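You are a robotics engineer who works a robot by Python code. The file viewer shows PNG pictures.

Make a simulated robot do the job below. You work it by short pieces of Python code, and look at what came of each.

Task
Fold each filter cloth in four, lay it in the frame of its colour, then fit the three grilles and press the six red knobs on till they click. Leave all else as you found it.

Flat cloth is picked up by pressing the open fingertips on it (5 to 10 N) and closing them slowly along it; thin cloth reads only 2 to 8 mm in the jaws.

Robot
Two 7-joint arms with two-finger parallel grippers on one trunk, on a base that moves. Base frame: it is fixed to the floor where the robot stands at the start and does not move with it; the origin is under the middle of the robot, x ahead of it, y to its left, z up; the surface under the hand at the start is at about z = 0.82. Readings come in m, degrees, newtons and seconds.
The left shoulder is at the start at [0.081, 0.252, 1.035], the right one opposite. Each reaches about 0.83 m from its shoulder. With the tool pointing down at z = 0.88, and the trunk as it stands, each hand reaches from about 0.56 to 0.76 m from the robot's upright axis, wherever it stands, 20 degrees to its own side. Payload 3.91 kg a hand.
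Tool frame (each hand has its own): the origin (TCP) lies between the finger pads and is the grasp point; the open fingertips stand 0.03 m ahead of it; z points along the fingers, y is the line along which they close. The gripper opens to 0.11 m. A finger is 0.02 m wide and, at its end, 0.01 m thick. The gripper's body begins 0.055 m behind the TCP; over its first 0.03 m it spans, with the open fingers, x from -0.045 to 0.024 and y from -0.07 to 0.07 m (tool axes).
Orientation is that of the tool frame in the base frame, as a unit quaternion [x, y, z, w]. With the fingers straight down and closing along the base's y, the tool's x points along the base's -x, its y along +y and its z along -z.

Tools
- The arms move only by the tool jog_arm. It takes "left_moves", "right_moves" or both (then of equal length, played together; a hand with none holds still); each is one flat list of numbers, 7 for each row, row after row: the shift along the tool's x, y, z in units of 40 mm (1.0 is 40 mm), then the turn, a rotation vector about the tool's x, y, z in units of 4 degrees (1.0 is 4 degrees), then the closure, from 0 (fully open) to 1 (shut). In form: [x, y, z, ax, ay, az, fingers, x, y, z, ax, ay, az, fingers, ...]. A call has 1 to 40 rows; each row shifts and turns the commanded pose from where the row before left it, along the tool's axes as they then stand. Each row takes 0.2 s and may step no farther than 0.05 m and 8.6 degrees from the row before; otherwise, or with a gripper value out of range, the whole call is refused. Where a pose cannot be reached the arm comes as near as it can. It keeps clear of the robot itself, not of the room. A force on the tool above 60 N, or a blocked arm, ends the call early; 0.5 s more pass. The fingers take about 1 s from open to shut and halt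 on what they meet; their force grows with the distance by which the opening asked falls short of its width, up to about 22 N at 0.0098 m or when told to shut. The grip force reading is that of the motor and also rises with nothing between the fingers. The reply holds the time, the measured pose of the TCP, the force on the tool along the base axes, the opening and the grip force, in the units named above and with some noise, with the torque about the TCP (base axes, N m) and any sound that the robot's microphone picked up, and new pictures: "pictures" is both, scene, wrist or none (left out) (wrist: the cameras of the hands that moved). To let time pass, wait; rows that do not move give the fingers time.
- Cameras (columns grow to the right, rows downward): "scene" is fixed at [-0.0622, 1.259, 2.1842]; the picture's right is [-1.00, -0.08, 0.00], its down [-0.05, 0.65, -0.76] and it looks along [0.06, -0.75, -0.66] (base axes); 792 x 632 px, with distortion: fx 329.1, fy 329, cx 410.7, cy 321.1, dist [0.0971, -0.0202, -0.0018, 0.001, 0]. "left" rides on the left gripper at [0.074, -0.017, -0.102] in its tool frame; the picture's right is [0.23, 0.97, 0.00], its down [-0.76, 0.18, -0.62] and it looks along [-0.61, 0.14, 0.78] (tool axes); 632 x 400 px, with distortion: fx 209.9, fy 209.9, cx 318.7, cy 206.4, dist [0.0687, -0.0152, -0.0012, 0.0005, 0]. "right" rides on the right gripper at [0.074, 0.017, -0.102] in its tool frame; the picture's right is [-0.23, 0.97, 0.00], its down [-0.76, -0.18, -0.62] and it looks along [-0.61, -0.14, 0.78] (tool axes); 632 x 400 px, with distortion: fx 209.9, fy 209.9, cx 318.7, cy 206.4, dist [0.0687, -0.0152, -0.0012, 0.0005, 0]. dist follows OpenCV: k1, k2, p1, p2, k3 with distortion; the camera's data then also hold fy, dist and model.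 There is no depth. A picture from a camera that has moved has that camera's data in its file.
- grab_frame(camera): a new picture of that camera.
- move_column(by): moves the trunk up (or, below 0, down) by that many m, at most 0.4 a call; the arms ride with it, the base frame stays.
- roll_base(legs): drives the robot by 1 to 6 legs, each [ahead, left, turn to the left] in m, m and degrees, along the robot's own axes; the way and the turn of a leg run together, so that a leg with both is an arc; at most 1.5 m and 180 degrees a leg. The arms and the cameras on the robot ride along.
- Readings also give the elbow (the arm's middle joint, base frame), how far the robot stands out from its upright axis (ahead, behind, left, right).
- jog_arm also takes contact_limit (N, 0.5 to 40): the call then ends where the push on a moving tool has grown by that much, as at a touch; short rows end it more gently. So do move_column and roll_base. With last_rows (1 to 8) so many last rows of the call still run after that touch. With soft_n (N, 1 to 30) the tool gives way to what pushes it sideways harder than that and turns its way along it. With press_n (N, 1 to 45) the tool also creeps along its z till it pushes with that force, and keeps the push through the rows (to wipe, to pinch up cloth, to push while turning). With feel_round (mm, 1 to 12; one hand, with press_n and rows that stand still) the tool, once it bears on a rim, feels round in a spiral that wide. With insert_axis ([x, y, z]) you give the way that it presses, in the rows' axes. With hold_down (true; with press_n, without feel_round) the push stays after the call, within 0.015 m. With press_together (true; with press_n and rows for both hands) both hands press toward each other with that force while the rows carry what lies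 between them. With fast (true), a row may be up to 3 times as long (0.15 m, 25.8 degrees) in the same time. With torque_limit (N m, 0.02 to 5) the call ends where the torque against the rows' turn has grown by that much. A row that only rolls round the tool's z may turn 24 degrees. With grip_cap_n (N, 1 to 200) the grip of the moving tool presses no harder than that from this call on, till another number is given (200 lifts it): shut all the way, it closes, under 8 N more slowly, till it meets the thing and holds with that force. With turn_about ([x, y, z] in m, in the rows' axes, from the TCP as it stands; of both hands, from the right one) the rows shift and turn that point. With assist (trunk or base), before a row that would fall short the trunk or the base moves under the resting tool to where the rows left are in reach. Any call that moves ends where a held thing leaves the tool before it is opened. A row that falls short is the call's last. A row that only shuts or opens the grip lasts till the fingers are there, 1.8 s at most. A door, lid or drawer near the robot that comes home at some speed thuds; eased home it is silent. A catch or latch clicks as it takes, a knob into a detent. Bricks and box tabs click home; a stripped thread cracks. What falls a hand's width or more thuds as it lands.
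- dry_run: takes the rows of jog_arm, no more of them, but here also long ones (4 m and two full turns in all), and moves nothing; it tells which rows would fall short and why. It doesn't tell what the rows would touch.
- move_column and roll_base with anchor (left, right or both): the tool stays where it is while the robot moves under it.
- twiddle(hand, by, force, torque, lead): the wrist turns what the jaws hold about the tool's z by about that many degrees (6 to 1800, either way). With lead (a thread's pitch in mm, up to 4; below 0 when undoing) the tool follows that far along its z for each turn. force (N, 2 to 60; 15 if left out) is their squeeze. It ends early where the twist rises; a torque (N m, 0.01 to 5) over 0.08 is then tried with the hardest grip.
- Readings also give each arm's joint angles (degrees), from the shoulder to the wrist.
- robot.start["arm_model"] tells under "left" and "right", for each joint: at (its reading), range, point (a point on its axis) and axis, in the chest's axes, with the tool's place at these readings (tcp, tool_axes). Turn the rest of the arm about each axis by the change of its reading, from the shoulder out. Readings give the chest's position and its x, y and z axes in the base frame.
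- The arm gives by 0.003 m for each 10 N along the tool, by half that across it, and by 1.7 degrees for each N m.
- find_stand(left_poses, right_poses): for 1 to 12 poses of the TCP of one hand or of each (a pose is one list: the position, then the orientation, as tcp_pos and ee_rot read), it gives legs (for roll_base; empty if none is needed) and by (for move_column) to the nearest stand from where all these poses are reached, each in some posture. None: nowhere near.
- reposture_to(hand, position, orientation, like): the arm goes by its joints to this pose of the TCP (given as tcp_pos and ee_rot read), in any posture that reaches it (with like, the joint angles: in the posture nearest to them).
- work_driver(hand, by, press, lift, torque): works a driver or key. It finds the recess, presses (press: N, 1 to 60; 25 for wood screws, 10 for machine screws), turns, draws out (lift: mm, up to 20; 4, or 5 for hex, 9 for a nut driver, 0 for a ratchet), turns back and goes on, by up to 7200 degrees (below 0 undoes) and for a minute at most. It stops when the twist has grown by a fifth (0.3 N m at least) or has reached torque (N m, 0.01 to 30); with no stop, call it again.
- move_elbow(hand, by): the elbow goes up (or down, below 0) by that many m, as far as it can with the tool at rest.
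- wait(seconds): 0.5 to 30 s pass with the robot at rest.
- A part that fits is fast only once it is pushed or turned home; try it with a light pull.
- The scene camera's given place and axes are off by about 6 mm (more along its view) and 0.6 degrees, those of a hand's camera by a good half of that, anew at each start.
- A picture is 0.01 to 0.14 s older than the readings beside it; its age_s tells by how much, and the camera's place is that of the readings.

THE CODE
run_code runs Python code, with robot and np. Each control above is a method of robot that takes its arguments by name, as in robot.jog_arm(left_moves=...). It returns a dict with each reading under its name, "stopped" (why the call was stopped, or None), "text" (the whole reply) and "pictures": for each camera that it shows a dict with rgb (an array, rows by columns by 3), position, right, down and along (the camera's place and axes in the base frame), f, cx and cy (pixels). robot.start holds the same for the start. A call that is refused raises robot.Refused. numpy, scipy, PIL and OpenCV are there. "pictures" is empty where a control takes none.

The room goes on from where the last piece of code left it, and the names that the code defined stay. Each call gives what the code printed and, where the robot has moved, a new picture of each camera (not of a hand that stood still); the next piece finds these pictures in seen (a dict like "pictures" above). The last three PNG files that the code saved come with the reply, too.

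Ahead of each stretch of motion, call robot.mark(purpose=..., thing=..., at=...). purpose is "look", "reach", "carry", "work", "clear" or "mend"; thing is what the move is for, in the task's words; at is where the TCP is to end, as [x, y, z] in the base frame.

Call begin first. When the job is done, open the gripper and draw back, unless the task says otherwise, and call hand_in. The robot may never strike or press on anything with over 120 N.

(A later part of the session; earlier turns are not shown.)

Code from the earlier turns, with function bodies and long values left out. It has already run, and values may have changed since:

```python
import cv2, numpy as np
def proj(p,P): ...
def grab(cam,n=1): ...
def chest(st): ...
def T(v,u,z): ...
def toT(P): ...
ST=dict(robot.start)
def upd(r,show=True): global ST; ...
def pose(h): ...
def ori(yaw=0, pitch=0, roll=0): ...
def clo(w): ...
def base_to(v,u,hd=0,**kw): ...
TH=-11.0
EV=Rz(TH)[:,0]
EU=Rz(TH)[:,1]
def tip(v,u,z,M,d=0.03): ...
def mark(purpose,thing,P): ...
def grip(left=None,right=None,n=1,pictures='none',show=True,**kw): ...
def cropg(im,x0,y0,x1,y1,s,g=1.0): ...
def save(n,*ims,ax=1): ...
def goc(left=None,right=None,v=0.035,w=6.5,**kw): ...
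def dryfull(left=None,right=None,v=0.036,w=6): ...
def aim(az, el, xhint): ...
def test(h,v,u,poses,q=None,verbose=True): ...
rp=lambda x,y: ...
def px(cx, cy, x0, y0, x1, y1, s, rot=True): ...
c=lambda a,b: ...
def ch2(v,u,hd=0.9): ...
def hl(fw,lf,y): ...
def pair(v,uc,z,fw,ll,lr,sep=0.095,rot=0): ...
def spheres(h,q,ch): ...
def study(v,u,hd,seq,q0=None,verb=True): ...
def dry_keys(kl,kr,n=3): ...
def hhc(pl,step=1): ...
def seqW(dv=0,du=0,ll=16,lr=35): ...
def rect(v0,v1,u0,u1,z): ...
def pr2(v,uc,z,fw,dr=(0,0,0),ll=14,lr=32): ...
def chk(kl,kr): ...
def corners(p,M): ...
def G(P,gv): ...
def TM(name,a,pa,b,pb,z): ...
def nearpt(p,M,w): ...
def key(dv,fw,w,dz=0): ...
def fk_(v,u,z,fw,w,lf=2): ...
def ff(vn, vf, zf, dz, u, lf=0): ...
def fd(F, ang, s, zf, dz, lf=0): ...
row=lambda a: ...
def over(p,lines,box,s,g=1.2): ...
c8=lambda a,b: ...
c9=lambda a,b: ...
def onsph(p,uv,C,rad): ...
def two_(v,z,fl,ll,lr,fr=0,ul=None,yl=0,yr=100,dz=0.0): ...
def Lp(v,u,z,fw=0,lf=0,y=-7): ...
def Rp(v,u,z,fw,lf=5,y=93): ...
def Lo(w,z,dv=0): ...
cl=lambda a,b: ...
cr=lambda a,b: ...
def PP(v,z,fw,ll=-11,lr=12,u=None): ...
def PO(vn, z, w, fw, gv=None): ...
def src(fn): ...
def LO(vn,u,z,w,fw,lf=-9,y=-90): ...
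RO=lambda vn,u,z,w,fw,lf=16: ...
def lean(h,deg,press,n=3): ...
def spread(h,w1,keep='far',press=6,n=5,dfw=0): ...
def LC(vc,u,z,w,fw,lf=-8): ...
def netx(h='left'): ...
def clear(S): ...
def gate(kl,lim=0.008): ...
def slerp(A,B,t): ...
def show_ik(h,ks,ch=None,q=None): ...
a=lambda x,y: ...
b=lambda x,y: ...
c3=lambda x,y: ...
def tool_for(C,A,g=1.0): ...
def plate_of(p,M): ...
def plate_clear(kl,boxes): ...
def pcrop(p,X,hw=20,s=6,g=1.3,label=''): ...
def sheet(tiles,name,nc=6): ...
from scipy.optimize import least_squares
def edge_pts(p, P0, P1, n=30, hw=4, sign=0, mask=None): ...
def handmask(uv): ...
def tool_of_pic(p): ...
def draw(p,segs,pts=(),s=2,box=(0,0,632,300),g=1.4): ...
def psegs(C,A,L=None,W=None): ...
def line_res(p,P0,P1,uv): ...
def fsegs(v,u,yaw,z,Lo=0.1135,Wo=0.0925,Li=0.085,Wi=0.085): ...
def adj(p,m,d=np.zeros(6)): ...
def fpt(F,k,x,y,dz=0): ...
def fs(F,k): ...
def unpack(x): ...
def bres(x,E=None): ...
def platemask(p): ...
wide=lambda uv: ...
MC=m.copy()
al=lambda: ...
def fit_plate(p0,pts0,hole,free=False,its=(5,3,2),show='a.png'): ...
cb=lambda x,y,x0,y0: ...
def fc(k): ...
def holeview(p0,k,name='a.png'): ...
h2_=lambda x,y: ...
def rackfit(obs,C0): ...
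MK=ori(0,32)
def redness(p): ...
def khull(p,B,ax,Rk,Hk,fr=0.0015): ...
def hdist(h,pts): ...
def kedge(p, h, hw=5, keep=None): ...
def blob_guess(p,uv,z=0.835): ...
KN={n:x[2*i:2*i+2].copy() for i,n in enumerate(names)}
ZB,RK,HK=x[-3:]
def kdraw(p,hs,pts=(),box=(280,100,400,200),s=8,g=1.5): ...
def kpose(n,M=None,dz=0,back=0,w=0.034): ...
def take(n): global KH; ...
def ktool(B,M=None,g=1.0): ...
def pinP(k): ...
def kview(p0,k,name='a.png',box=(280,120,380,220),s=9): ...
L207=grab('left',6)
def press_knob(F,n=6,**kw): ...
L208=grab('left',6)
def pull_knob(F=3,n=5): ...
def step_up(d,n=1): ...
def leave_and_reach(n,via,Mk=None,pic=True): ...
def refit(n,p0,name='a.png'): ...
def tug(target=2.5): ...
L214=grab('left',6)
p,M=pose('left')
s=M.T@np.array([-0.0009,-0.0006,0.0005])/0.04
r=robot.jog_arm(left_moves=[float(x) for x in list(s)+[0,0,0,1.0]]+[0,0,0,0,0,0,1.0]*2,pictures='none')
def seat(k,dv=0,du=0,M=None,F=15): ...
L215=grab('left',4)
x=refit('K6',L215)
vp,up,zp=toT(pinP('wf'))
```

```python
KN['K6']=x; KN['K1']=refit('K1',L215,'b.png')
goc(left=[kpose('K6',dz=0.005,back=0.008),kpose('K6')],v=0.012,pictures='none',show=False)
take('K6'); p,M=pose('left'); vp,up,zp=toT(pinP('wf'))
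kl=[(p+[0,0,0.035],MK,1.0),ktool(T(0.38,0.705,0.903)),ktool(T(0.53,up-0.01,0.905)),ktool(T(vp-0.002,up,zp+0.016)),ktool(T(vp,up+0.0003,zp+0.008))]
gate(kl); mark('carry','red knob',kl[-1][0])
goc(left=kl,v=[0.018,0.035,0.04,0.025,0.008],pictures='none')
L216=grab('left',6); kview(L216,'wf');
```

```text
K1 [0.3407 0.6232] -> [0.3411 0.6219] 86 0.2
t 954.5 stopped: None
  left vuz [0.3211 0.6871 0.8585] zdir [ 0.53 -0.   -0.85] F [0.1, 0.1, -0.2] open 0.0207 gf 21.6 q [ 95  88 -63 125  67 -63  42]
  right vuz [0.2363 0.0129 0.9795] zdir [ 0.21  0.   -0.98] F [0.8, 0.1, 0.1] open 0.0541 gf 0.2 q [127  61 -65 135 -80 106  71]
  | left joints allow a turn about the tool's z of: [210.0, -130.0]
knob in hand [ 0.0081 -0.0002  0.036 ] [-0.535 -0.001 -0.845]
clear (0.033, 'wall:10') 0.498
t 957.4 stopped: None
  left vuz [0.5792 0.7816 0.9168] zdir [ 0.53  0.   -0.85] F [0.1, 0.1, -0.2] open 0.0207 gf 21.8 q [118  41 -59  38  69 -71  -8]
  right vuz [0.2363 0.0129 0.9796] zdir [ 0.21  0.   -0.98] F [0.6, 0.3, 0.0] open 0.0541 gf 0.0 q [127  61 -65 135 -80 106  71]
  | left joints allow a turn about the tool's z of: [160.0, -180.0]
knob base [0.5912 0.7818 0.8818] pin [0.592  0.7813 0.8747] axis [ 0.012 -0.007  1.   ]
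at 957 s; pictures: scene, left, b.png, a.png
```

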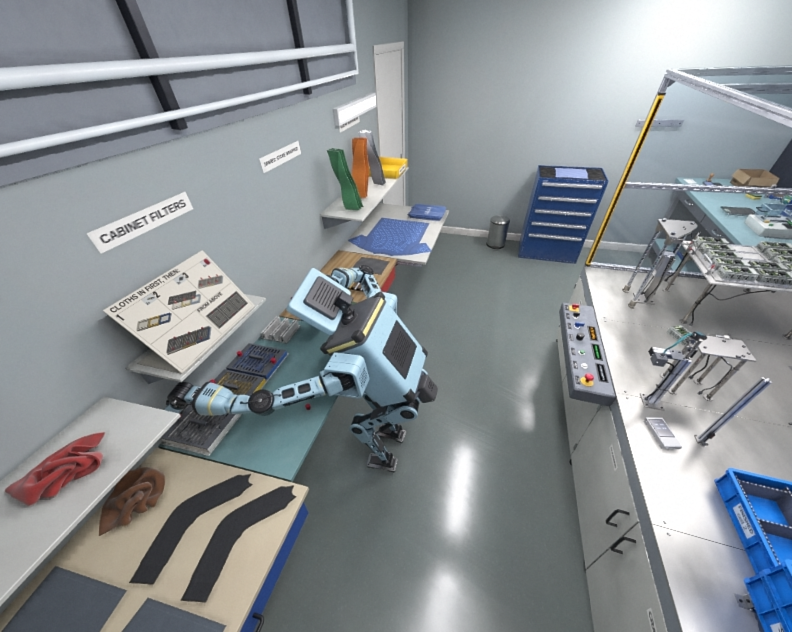

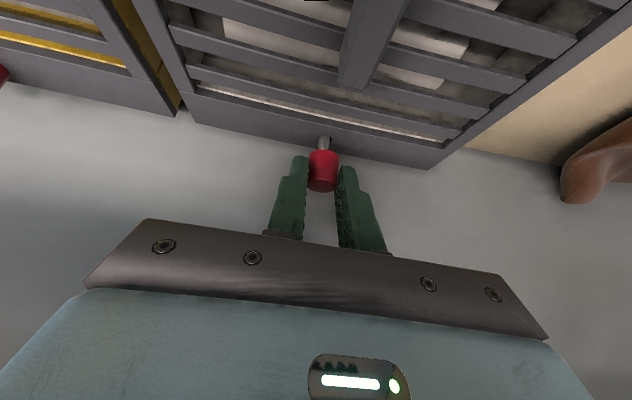

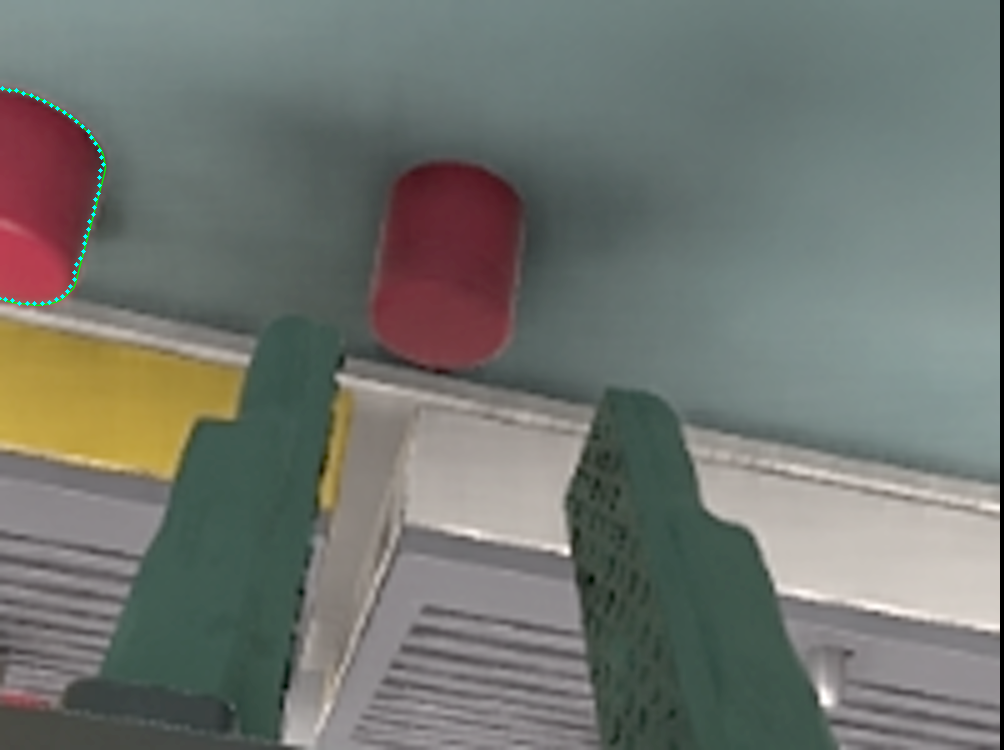

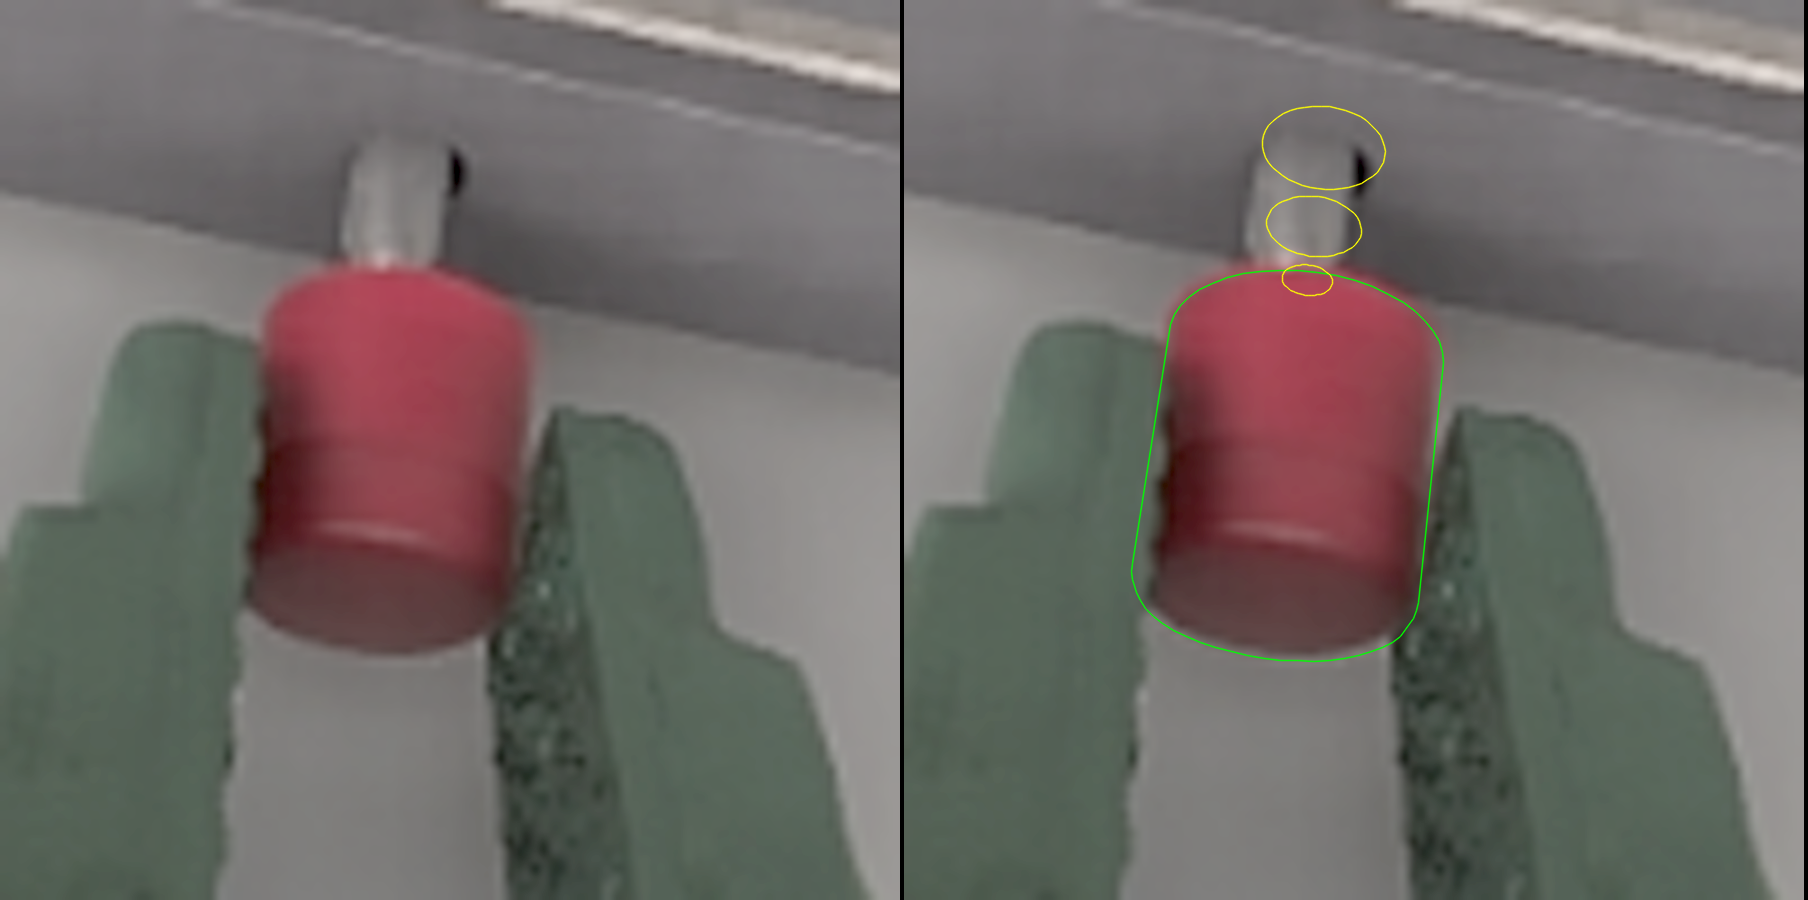

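```python
ok=seat('wf',0,-0.001); print(ok)
if ok: tug()
```

```text
touch [0.5929 0.7803 0.8647] [0.4, 0.3, 1.2] None []
t 960.3 stopped: None
  left vuz [0.5806 0.7809 0.898 ] zdir [ 0.54  0.   -0.84] F [0.6, 1.1, 15.8] open 0.0207 gf 21.5 q [115  41 -58  40  69 -68  -7]
  right vuz [0.235  0.012  0.9795] zdir [ 0.21  0.   -0.98] F [0.9, 0.0, -0.1] open 0.0541 gf 0.1 q [127  61 -65 135 -80 106  71]
  | left joints allow a turn about the tool's z of: [160.0, -180.0]
  | heard: snap
knob base [0.5933 0.7807 0.8633]
True
step 0.006583333333333333 F [0.4, 0.1, 5.1] base z 0.8634 None []
step 0.003619047619047619 F [0.2, -0.9, -1.6] base z 0.8634 None []
step 0.00042857142857142855 F [-0.5, -0.8, -2.1] base z 0.8634 None []
at 962 s; pictures: scene, left
```

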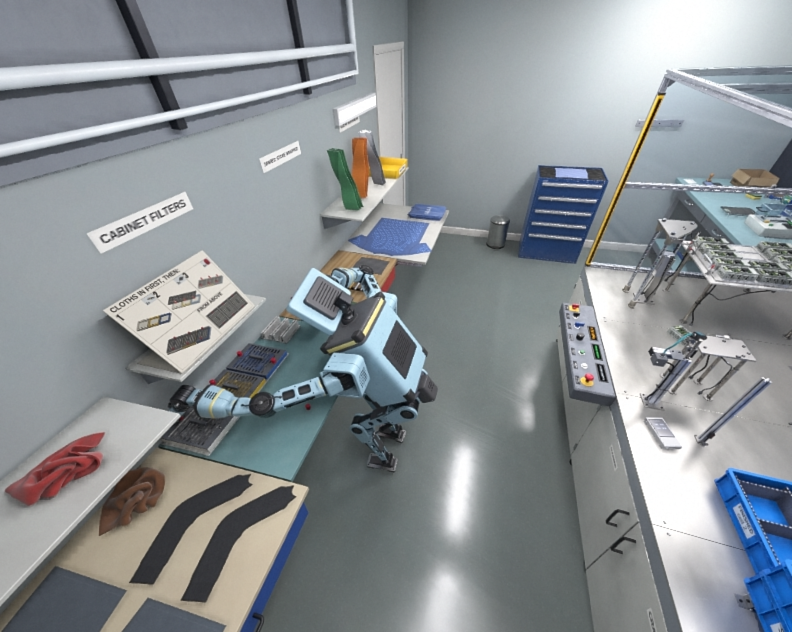

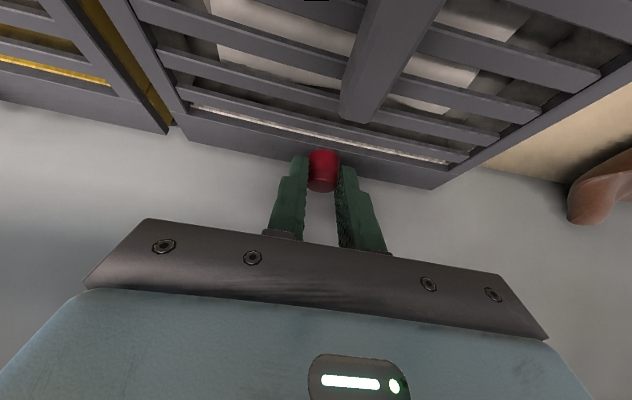

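```python
leave_and_reach('K1',[(tip(0.45,0.70,0.915,MK),MK,clo(0.036)),(tip(0.345,0.628,0.895,MK),MK,clo(0.036))])
L217=grab('left',4); x=refit('K1',L217)
```

```text
clear (0.035, 'wall:10') 0.482
t 965.4 stopped: None
  left vuz [0.3182 0.6216 0.8869] zdir [ 0.53 -0.   -0.85] F [-0.3, 0.0, 0.1] open 0.0367 gf 0.0 q [ 96  79 -57 131  65 -77  51]
  right vuz [0.236  0.0129 0.9794] zdir [ 0.21  0.   -0.98] F [0.7, 0.3, -0.3] open 0.0541 gf 0.0 q [127  61 -65 135 -80 106  71]
  | left joints allow a turn about the tool's z of: [220.0, -120.0]
K1 [0.3411 0.6219] -> [0.3396 0.6219] 56 0.14
at 965 s; pictures: scene, left, a.png
```

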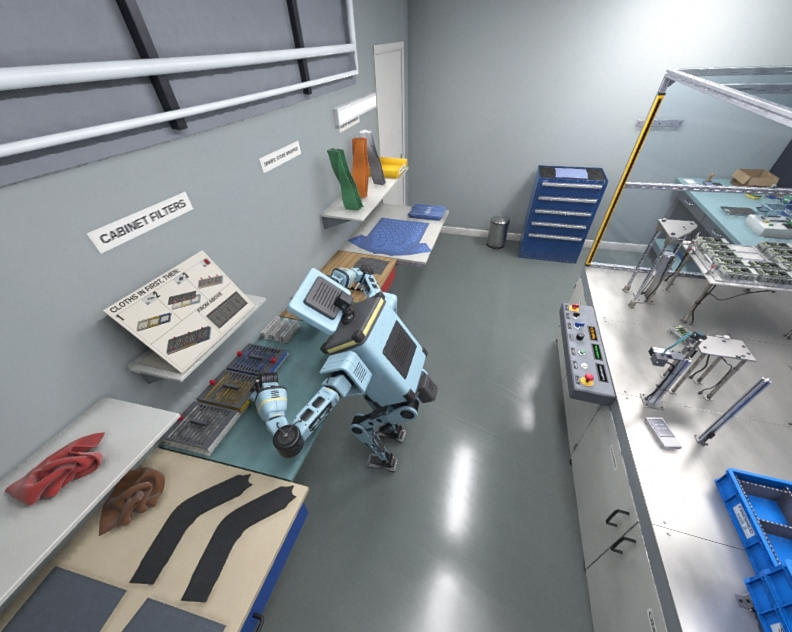

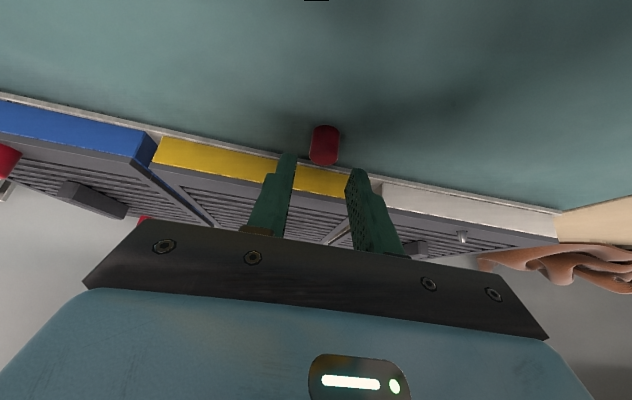

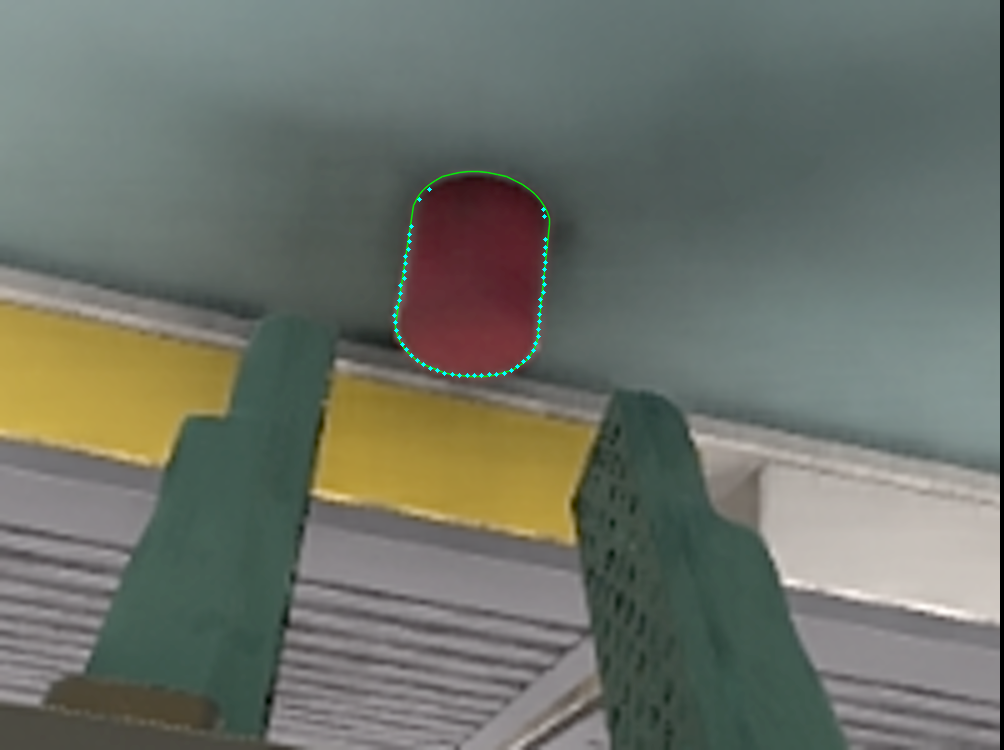

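```python
KN['K1']=(x+KN['K1'])/2
goc(left=[kpose('K1',dz=0.003,back=0.006),kpose('K1')],v=0.012,pictures='none',show=False)
take('K1'); p,M=pose('left'); vp,up,zp=toT(pinP('wn'))
kl=[(p+[0,0,0.035],MK,1.0),ktool(T(0.355,0.68,0.889)),ktool(T(vp-0.004,up-0.008,zp+0.016)),ktool(T(vp,up,zp+0.008))]
gate(kl); mark('carry','red knob',kl[-1][0])
goc(left=kl,v=[0.02,0.035,0.03,0.008],pictures='none')
L218=grab('left',6); kview(L218,'wn');
```

```text
t 967.4 stopped: None
  left vuz [0.3273 0.6222 0.8591] zdir [ 0.53 -0.   -0.85] F [0.0, 0.4, 0.6] open 0.0207 gf 21.8 q [ 92  78 -58 129  61 -74  52]
  right vuz [0.236  0.0129 0.9794] zdir [ 0.21  0.   -0.98] F [0.6, 0.0, -0.3] open 0.0541 gf 0.1 q [127  61 -65 135 -80 106  71]
  | left joints allow a turn about the tool's z of: [220.0, -120.0]
knob in hand [ 0.0076 -0.0002  0.0369] [-0.528 -0.003 -0.849]
clear (0.082, 'bench:12') 0.482
t 969.7 stopped: None
  left vuz [0.3809 0.7813 0.919 ] zdir [ 0.53 -0.   -0.85] F [0.2, 0.1, 0.0] open 0.0207 gf 21.9 q [ 98  82 -53 101  79 -71  17]
  right vuz [0.2361 0.0129 0.9793] zdir [ 0.21  0.   -0.98] F [0.5, -0.2, 0.0] open 0.0541 gf 0.0 q [127  61 -65 135 -80 106  71]
  | left joints allow a turn about the tool's z of: [190.0, -150.0]
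knob base [0.3938 0.7813 0.8837] pin [0.3935 0.7812 0.8747] axis [ 0.001 -0.005  1.   ]
at 970 s; pictures: scene, left, a.png
```

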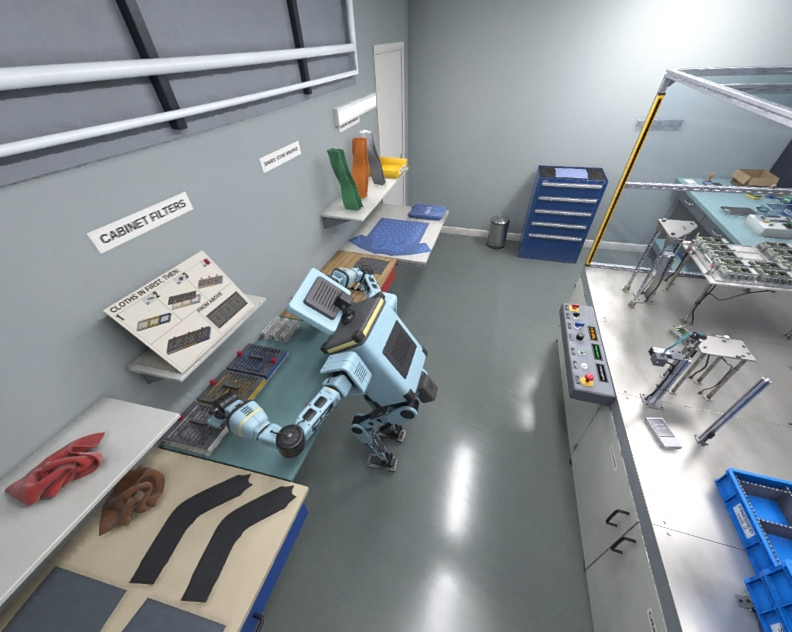

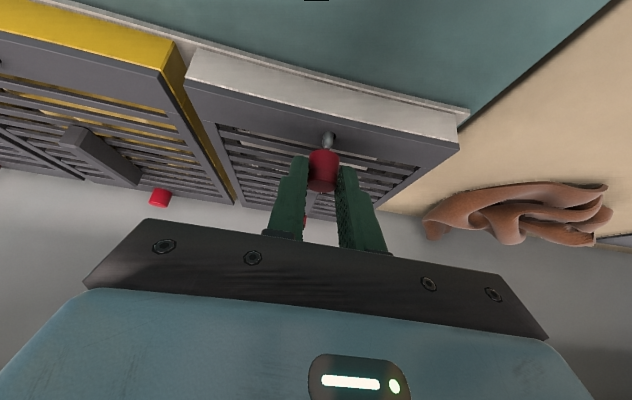

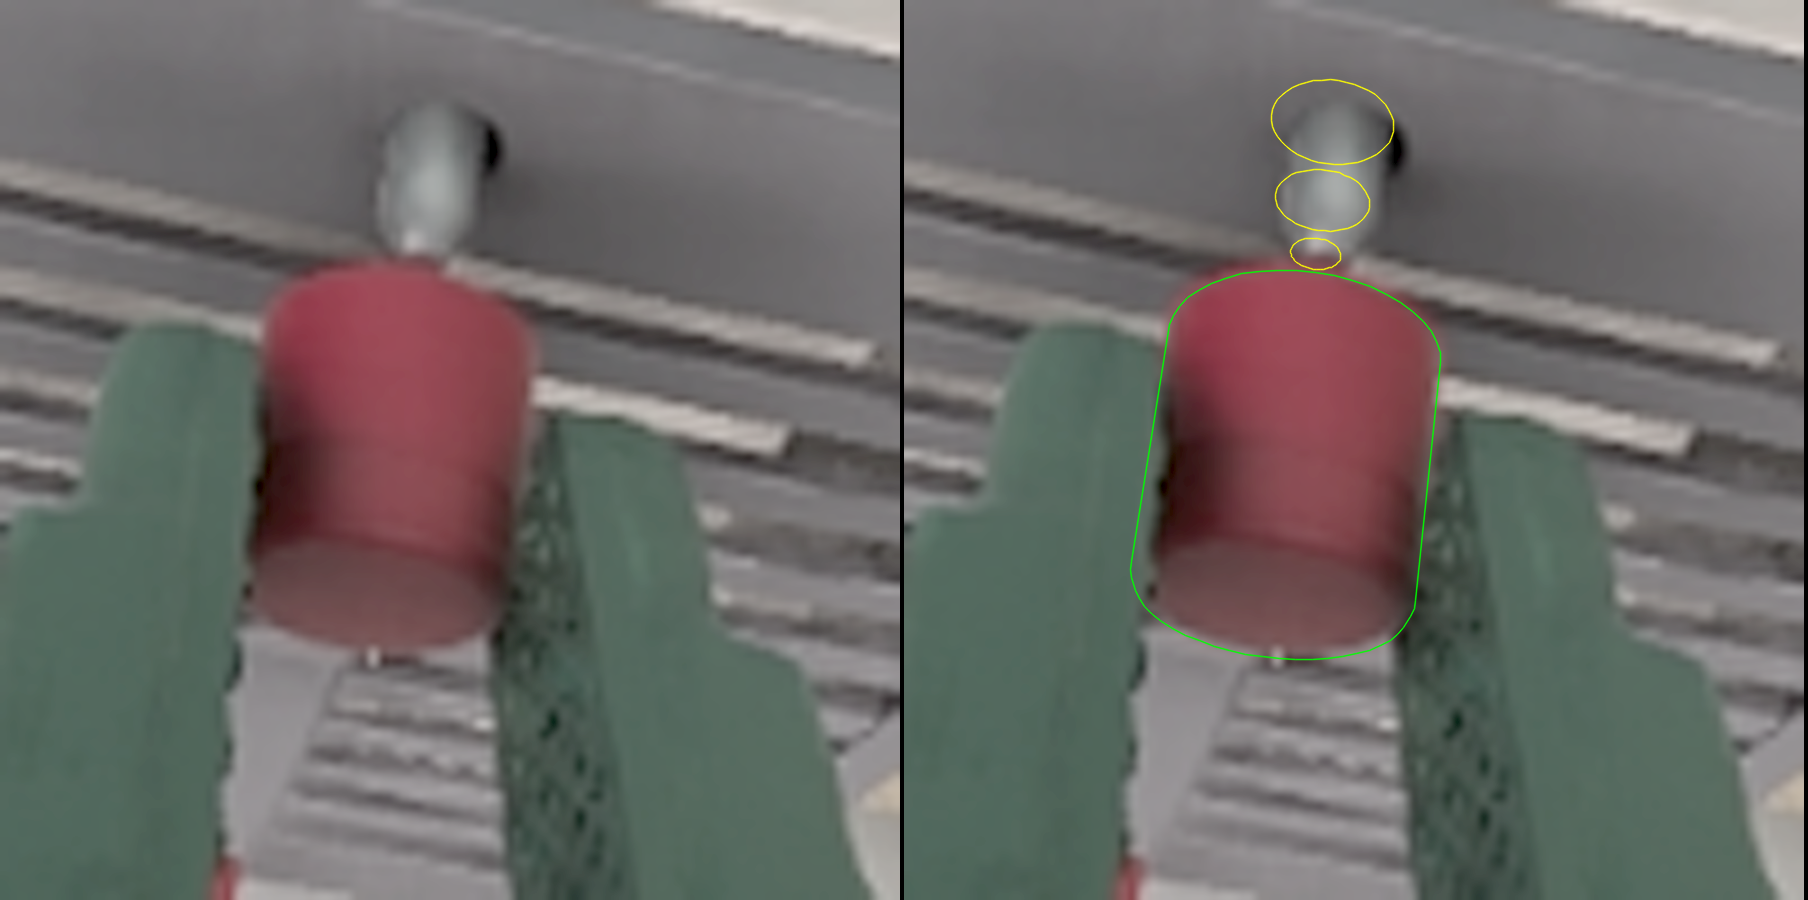

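```python
ok=seat('wn',0,0.0008); print(ok)
if ok: print(tug())
```

```text
touch [0.3933 0.7823 0.8652] [0.0, 0.0, 2.0] None []
t 972.7 stopped: None
  left vuz [0.3795 0.782  0.8991] zdir [ 0.55  0.01 -0.84] F [0.0, 1.2, 14.8] open 0.0211 gf 21.9 q [ 95  83 -54 102  78 -66  19]
  right vuz [0.2353 0.0122 0.9793] zdir [ 0.21  0.   -0.98] F [0.4, 0.0, 0.3] open 0.0541 gf 0.0 q [127  61 -65 135 -80 106  71]
  | left joints allow a turn about the tool's z of: [190.0, -150.0]
  | heard: snap
knob base [0.3934 0.782  0.8641]
True
step 0.006166666666666667 F [0.4, 0.6, 5.5] base z 0.864 None []
step 0.0038095238095238095 F [0.2, -0.1, -1.7] base z 0.864 None []
step 0.00038095238095238096 F [-0.2, -0.1, -2.2] base z 0.864 None []
-2.2
at 974 s; pictures: scene, left
```

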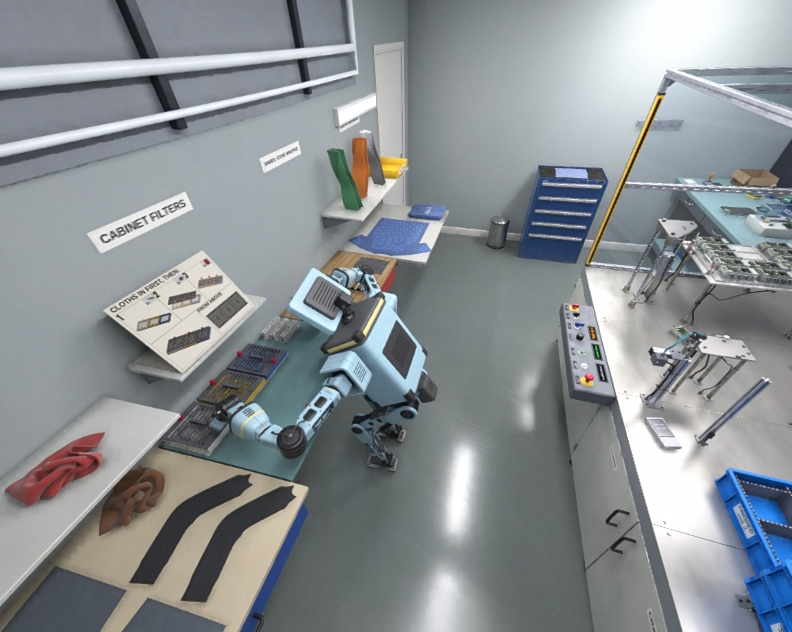

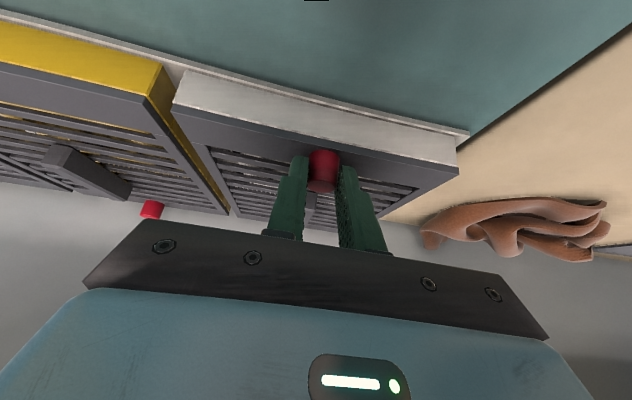

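```python
KN['K3']=np.array([0.096,0.583])
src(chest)
ch=chest(ST); print(ch)
def chs(dv,du=0):
    c=list(chest(ST)); d=dv*EV+du*EU
    if np.shape(c[0])==(3,): c[0]=np.array(c[0])+d
    else: c[1]=np.array(c[1])+d
    return tuple(c)
p,M=pose('left'); vp,up,zp=toT(pinP('yn'))
for dv in(-0.12,-0.16,-0.2):
    print(dv)
    ks=[(p-0.015*M[:,2]+[0,0,0.03]+dv*EV,M,0),kpose('K3',dz=0.012,back=0.018),kpose('K3'),ktool(T(0.25,0.583,0.89)),ktool(T(vp,up,zp+0.016)),ktool(T(vp,up,0.864))]
    show_ik('left',ks,chs(dv))
```

```text
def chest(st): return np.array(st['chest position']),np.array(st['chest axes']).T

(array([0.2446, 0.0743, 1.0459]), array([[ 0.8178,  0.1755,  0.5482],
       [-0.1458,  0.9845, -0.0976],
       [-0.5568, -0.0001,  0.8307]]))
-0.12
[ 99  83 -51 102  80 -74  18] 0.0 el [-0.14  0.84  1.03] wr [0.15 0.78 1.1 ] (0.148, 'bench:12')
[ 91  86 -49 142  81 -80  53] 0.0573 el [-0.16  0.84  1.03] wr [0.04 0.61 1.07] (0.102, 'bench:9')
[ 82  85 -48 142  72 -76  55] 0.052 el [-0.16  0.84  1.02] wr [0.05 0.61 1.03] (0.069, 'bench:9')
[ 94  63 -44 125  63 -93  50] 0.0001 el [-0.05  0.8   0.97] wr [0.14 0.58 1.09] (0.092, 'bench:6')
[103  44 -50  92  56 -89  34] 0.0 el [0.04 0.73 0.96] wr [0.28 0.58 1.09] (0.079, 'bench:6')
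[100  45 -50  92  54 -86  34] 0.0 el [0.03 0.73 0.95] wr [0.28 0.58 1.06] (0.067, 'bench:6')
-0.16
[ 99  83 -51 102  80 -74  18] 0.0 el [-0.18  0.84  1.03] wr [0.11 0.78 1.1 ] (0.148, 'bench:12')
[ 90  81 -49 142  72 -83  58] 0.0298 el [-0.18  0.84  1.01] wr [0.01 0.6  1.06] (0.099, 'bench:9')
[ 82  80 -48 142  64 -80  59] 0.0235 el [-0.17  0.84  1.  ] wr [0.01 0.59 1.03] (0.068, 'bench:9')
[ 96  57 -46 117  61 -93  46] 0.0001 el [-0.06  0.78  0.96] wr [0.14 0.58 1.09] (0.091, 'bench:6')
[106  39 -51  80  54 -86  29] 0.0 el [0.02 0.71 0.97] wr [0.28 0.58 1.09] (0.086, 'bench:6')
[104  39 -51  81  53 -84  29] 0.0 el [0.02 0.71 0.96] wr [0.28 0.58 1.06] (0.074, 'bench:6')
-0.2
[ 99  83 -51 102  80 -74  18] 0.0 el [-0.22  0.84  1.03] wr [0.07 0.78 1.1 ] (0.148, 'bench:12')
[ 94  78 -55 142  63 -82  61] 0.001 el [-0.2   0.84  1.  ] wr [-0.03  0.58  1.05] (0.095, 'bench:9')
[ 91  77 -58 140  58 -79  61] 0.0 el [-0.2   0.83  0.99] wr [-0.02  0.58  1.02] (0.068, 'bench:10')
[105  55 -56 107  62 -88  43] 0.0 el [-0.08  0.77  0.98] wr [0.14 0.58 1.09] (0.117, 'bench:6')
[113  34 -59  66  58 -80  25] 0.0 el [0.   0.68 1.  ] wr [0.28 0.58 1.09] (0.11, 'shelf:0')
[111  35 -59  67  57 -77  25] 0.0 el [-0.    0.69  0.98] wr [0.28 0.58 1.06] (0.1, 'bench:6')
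at 974 s; pictures: none, as the robot has not moved
```

```python
p,M=pose('left'); P1=p-0.015*M[:,2]+[0,0,0.03]; mark('clear','red knob',P1)
grip(left=clo(0.034),n=1,show=False)
goc(left=[(P1,M,clo(0.036))],v=0.02,pictures='none')
mark('reach','red knob',kpose('K3')[0])
x,y,a=ST['robot x, y, heading']; b=toT([x,y,0]); print(b,a-TH)
r=base_to(b[0]-0.21,b[1],a-TH)
kl=[(tip(0.105,0.63,0.875,MK),MK,clo(0.036)),kpose('K3',dz=0.012,back=0.018,w=0.035)]
gate(kl); show_ik('left',kl+[kpose('K3')]); print(dryfull(left=kl+[kpose('K3')]))
```

```text
t 976.6 stopped: None
  left vuz [0.3722 0.7816 0.9417] zdir [ 0.53  0.01 -0.85] F [-0.3, -0.1, 0.0] open 0.034 gf 0.0 q [ 98  83 -50 102  80 -74  18]
  right vuz [0.2361 0.0129 0.9793] zdir [ 0.21  0.   -0.98] F [0.6, 0.0, 0.2] open 0.0541 gf 0.0 q [127  61 -65 135 -80 106  71]
  | left joints allow a turn about the tool's z of: [190.0, -150.0]
[-0.1631  0.2627  0.    ] 0.9000000000000004
t 978.5 stopped: None
  left vuz [0.1626 0.7806 0.9418] zdir [ 0.53  0.   -0.85] F [-0.1, 0.3, 0.2] open 0.034 gf 0.0 q [ 98  83 -50 102  80 -74  18]
  right vuz [0.0253 0.0124 0.9794] zdir [ 0.21  0.   -0.98] F [0.6, 0.1, 0.2] open 0.0541 gf 0.0 q [127  61 -65 135 -80 106  71]
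base [-0.3728  0.2565  0.    ] 0.8000000000000007
clear (0.095, 'bench:9') 0.44
[ 94  83 -53 134  68 -77  50] 0.0 el [-0.23  0.84  1.02] wr [-0.01  0.63  1.06] (0.109, 'bench:9')
[ 94  77 -55 140  63 -83  60] 0.0001 el [-0.2   0.83  1.  ] wr [-0.03  0.58  1.05] (0.095, 'bench:9')
[ 91  76 -58 138  58 -79  60] 0.0 el [-0.2   0.83  0.99] wr [-0.02  0.58  1.02] (0.068, 'bench:10')
(9, 'every row is in reach')
at 979 s; pictures: scene, right, left
```

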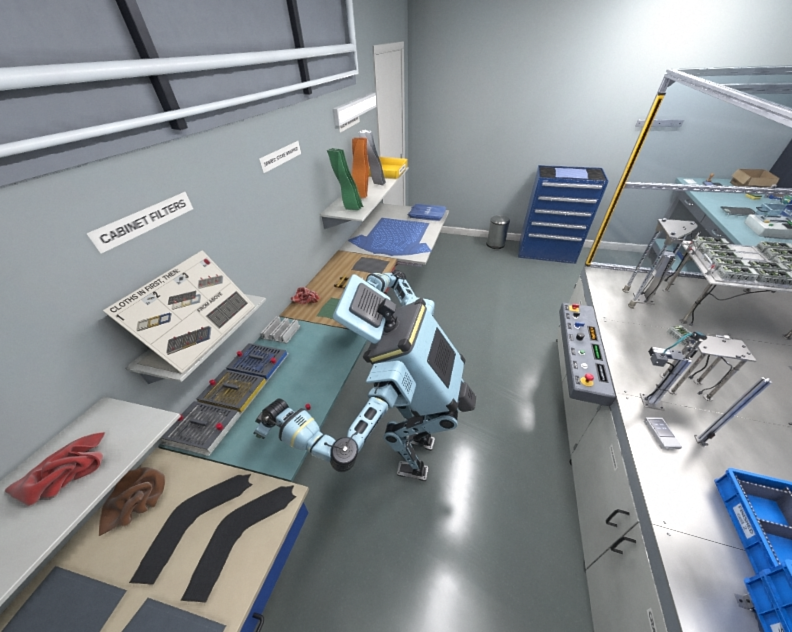

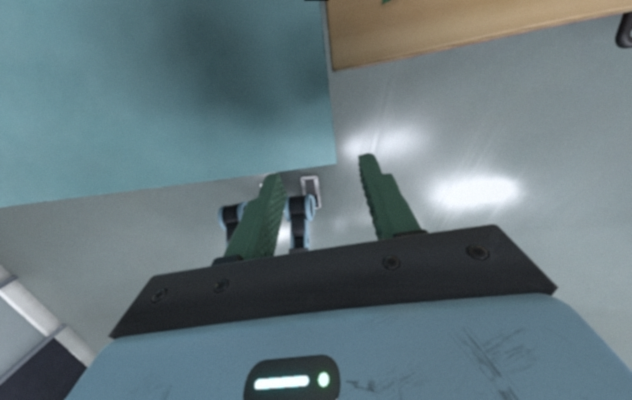

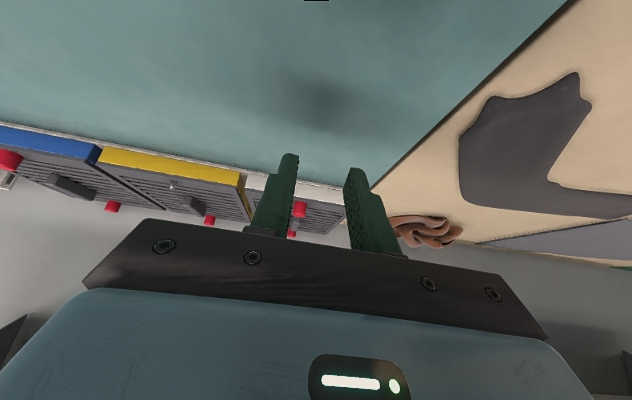

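```python
S=grab('scene',4)
print(proj(S,T(0.096,0.583,0.8237+0.011)), proj(S,pinP('wn')), proj(S,pinP('bn')))
rgb=S['rgb'].astype(float); red=(rgb[...,0]-np.maximum(rgb[...,1],rgb[...,2]))
def cen(x,y,h=6):
    w=np.clip(red[y-h:y+h+1,x-h:x+h+1]-15,0,None); yy,xx=np.mgrid[y-h:y+h+1,x-h:x+h+1]; return (w*xx).sum()/w.sum(),(w*yy).sum()/w.sum()
print(cen(308,407),cen(218,424),cen(272,359))
save('a.png',cropg(S['rgb'],150,330,350,490,5,1.2))
```

```text
[310.6912 404.1823] [223.7495 421.522 ] [277.0674 356.5728]
(np.float64(307.4614472123369), np.float64(405.87307236061685)) (np.float64(218.98837209302326), np.float64(425.7603820598007)) (np.float64(273.0045413260672), np.float64(359.811080835604))
at 979 s; pictures: a.png
```

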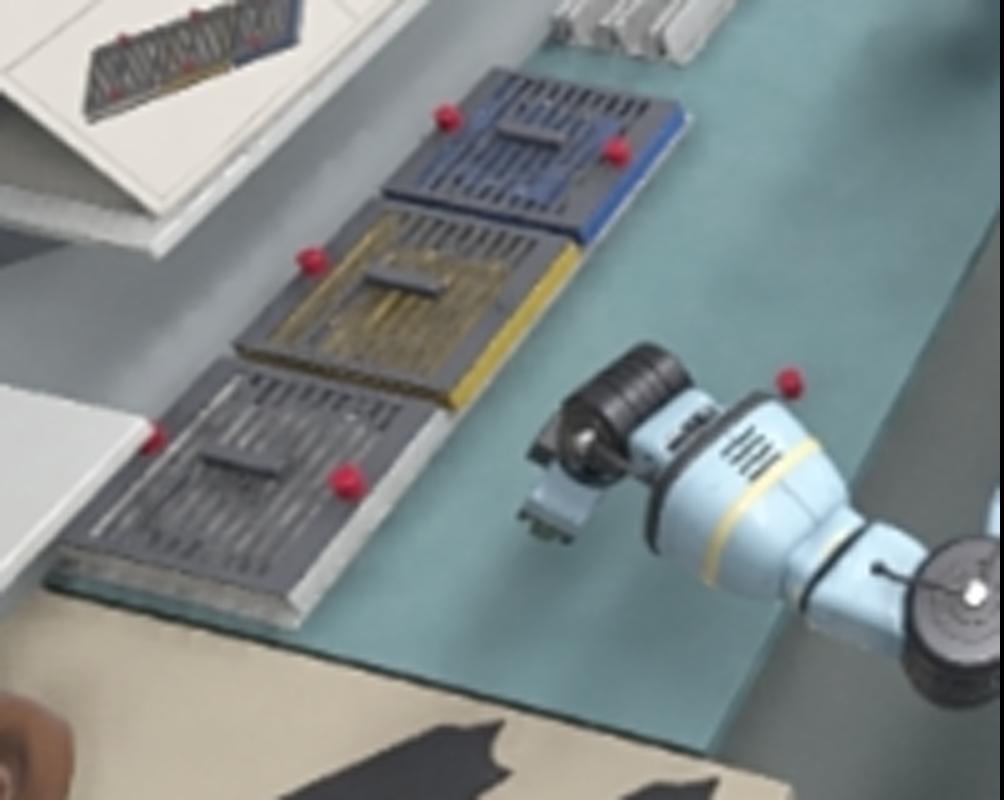

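```python
mark('reach','red knob',kpose('K3')[0])
goc(left=kl,v=[0.04,0.03],w=7.5,pictures='none')
L=grab('left',4); save('b.png',L['rgb'])
x=refit('K3',L)
```

```text
t 980.6 stopped: None
  left vuz [0.0727 0.583  0.8866] zdir [ 0.53 -0.   -0.85] F [-0.2, 0.0, 0.0] open 0.034 gf 0.0 q [ 94  77 -55 140  63 -82  60]
  right vuz [0.0251 0.0125 0.9793] zdir [ 0.21  0.   -0.98] F [0.7, 0.0, -0.1] open 0.0541 gf 0.0 q [127  61 -65 135 -80 106  71]
  | left joints allow a turn about the tool's z of: [230.0, -110.0]
Traceback (most recent call last):
  File "code414", line 4, in <module>
    x=refit('K3',L)
  File "code394", line 10, in refit
    e=kedge(p_,khull(p_,T(*x,ZB),UP,RK,HK),hw); r=least_squares(lambda x:hdist(khull(p_,T(*x,ZB),UP,RK,HK),e),x,loss='cauchy',f_scale=0.4,x_scale=0.002,diff_step=1e-5); x=r.x
                                                  ~~~~~~~~~~~~~^^^^^^^^^^^^^^^^^^^^^^^^^^^^^^^^^^^^^^^^^^^^^^^^^^^^^^^^^^^^^^^^^^^^^^^^^^^^^^^^^^^^^^^^^^^^^^^^^^^^^^^^
  File "code394", line 10, in <lambda>
    e=kedge(p_,khull(p_,T(*x,ZB),UP,RK,HK),hw); r=least_squares(lambda x:hdist(khull(p_,T(*x,ZB),UP,RK,HK),e),x,loss='cauchy',f_scale=0.4,x_scale=0.002,diff_step=1e-5); x=r.x
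                                                                               ~~~~~^^^^^^^^^^^^^^^^^^^^^^
  File "code384", line 8, in khull
    return ConvexHull(uv)
scipy.spatial._qhull.QhullError: QH6421 qhull internal error (qh_maxsimplex): qh.MAXwidth required for qh_maxsimplex.  Used to estimate determinate

While executing:  | qhull i Qt
Options selected for Qhull 2020.2.r 2020/08/31:
  run-id 956595645  incidence  Qtriangulate  _pre-merge  _zero-centrum
  _max-width  0  Error-roundoff 8.6e-13  _one-merge 4.3e-12
  _near-inside 2.1e-11  Visible-distance 1.7e-12  U-max-coplanar 1.7e-12
  Width-outside 3.4e-12  _wide-facet 1e-11  _maxoutside 5.1e-12

A Qhull internal error has occurred.  Please send the input and output to
qhull_bug@qhull.org. If you can duplicate the error with logging ('T4z'), please
include the log file.
at 981 s; pictures: scene, left, b.png
```

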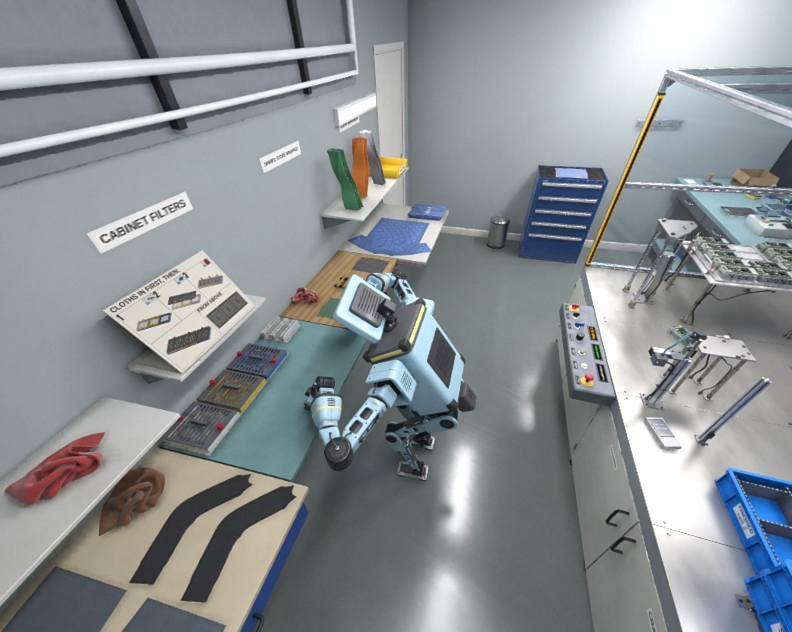

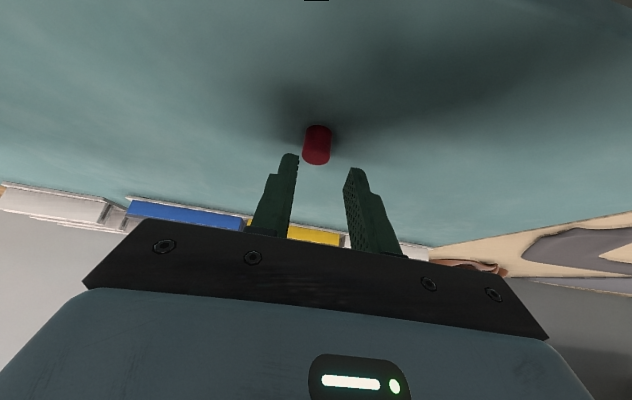

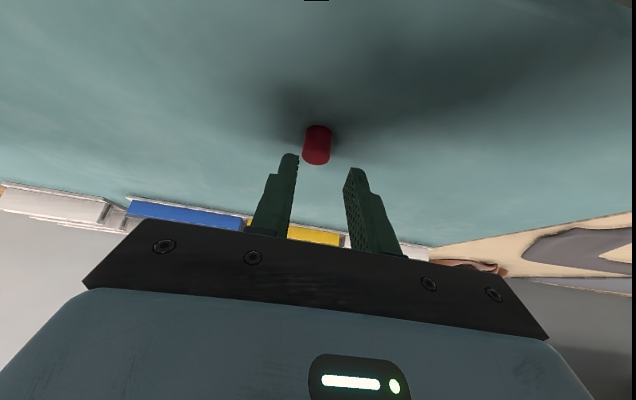

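```python
rgb=L['rgb'].astype(float); m=(rgb[...,0]>1.6*rgb[...,1])&(rgb[...,0]>35); m[:100]=0; m[180:]=0; m[:,:280]=0; m[:,360:]=0
yy,xx=np.nonzero(m); c=np.array([xx.mean(),yy.mean()]); print(c,len(xx))
p_=adj(L,MC)
r=least_squares(lambda x:proj(p_,T(*x,ZB+HK/2)).ravel()-c,KN['K3'],x_scale=0.002,diff_step=1e-5); print(r.x)
KN['K3']=r.x; x=refit('K3',L); KN['K3']=x
```

```text
[316.6095 146.9667] 840
[0.0973 0.5776]
K3 [0.0973 0.5776] -> [0.0954 0.5774] 44 0.1
at 981 s; pictures: a.png
```

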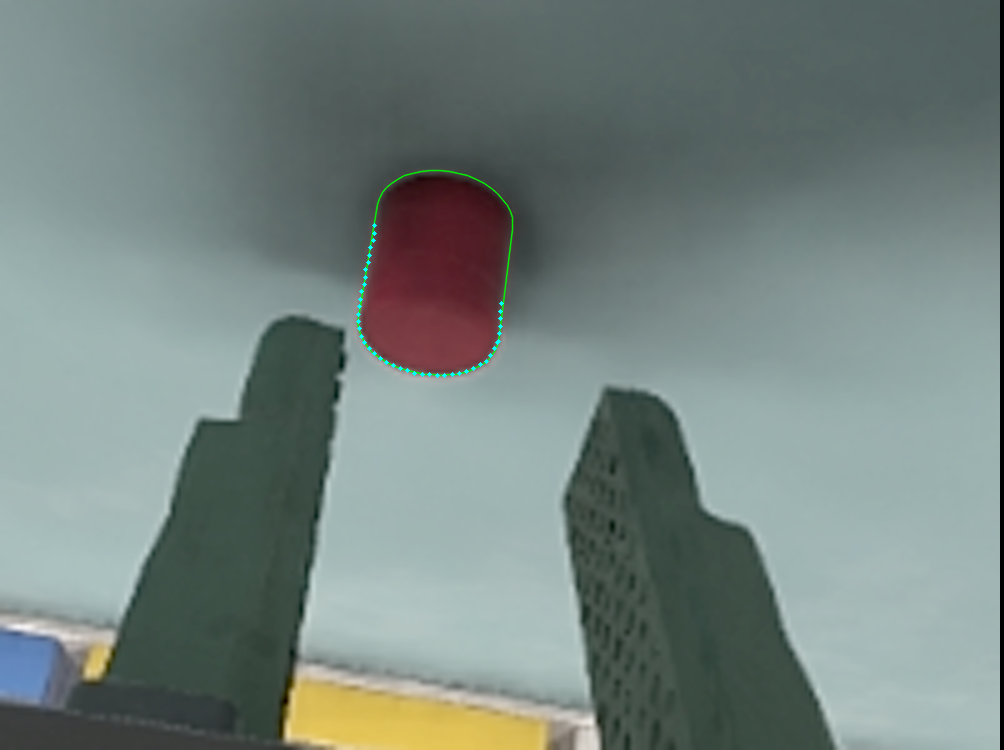

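```python
n='K3'; k='yn'
mark('reach','red knob',kpose(n)[0])
goc(left=[kpose(n,dz=0.003,back=0.006),kpose(n)],v=0.012,pictures='none')
take(n)
assert 0.019<ST['left_opening']<0.024 if 'left_opening' in ST else True
p,M=pose('left'); vp,up,zp=toT(pinP(k))
kl=[(p+[0,0,0.025]+0.01*EV,MK,1.0), ktool(T(0.29,up,0.889)), ktool(T(vp-0.004,up,zp+0.016)), ktool(T(vp,up,zp+0.008))]
gate(kl); mark('carry','red knob',kl[-1][0])
goc(left=kl,v=[0.02,0.04,0.03,0.008],pictures='none')
L=grab('left',6); kview(L,k); save('b.png',L['rgb'])
```

```text
t 981.9 stopped: None
  left vuz [0.0829 0.5773 0.8581] zdir [ 0.53  0.   -0.85] F [-0.2, 0.0, 0.0] open 0.034 gf 0.0 q [ 91  75 -57 139  57 -81  61]
  right vuz [0.0251 0.0124 0.9792] zdir [ 0.21  0.   -0.98] F [0.7, 0.1, 0.1] open 0.0541 gf 0.1 q [127  61 -65 135 -80 106  71]
  | left joints allow a turn about the tool's z of: [230.0, -110.0]
t 983.3 stopped: None
  left vuz [0.0829 0.5774 0.8581] zdir [ 0.53  0.   -0.85] F [-0.3, 0.1, 0.1] open 0.0207 gf 21.7 q [ 91  75 -57 139  57 -81  61]
  right vuz [0.0251 0.0124 0.9792] zdir [ 0.21  0.   -0.98] F [0.6, 0.1, 0.1] open 0.0541 gf 0.0 q [127  61 -65 135 -80 106  71]
  | left joints allow a turn about the tool's z of: [230.0, -110.0]
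knob in hand [ 0.0075 -0.0002  0.0358] [-0.529  0.005 -0.849]
clear (0.082, 'bench:9') 0.438
t 986.4 stopped: None
  left vuz [0.3812 0.582  0.9171] zdir [ 0.53 -0.   -0.85] F [-0.3, -0.1, -0.2] open 0.0207 gf 21.2 q [113  32 -59  62  58 -78  23]
  right vuz [0.0251 0.0124 0.9792] zdir [ 0.21  0.   -0.98] F [0.4, 0.3, 0.0] open 0.0541 gf 0.1 q [127  61 -65 135 -80 106  71]
  | left joints allow a turn about the tool's z of: [200.0, -200.0]
knob base [0.3934 0.5819 0.8829] pin [0.3936 0.5817 0.8747] axis [0.002 0.009 1.   ]
at 986 s; pictures: scene, left, a.png, b.png
```

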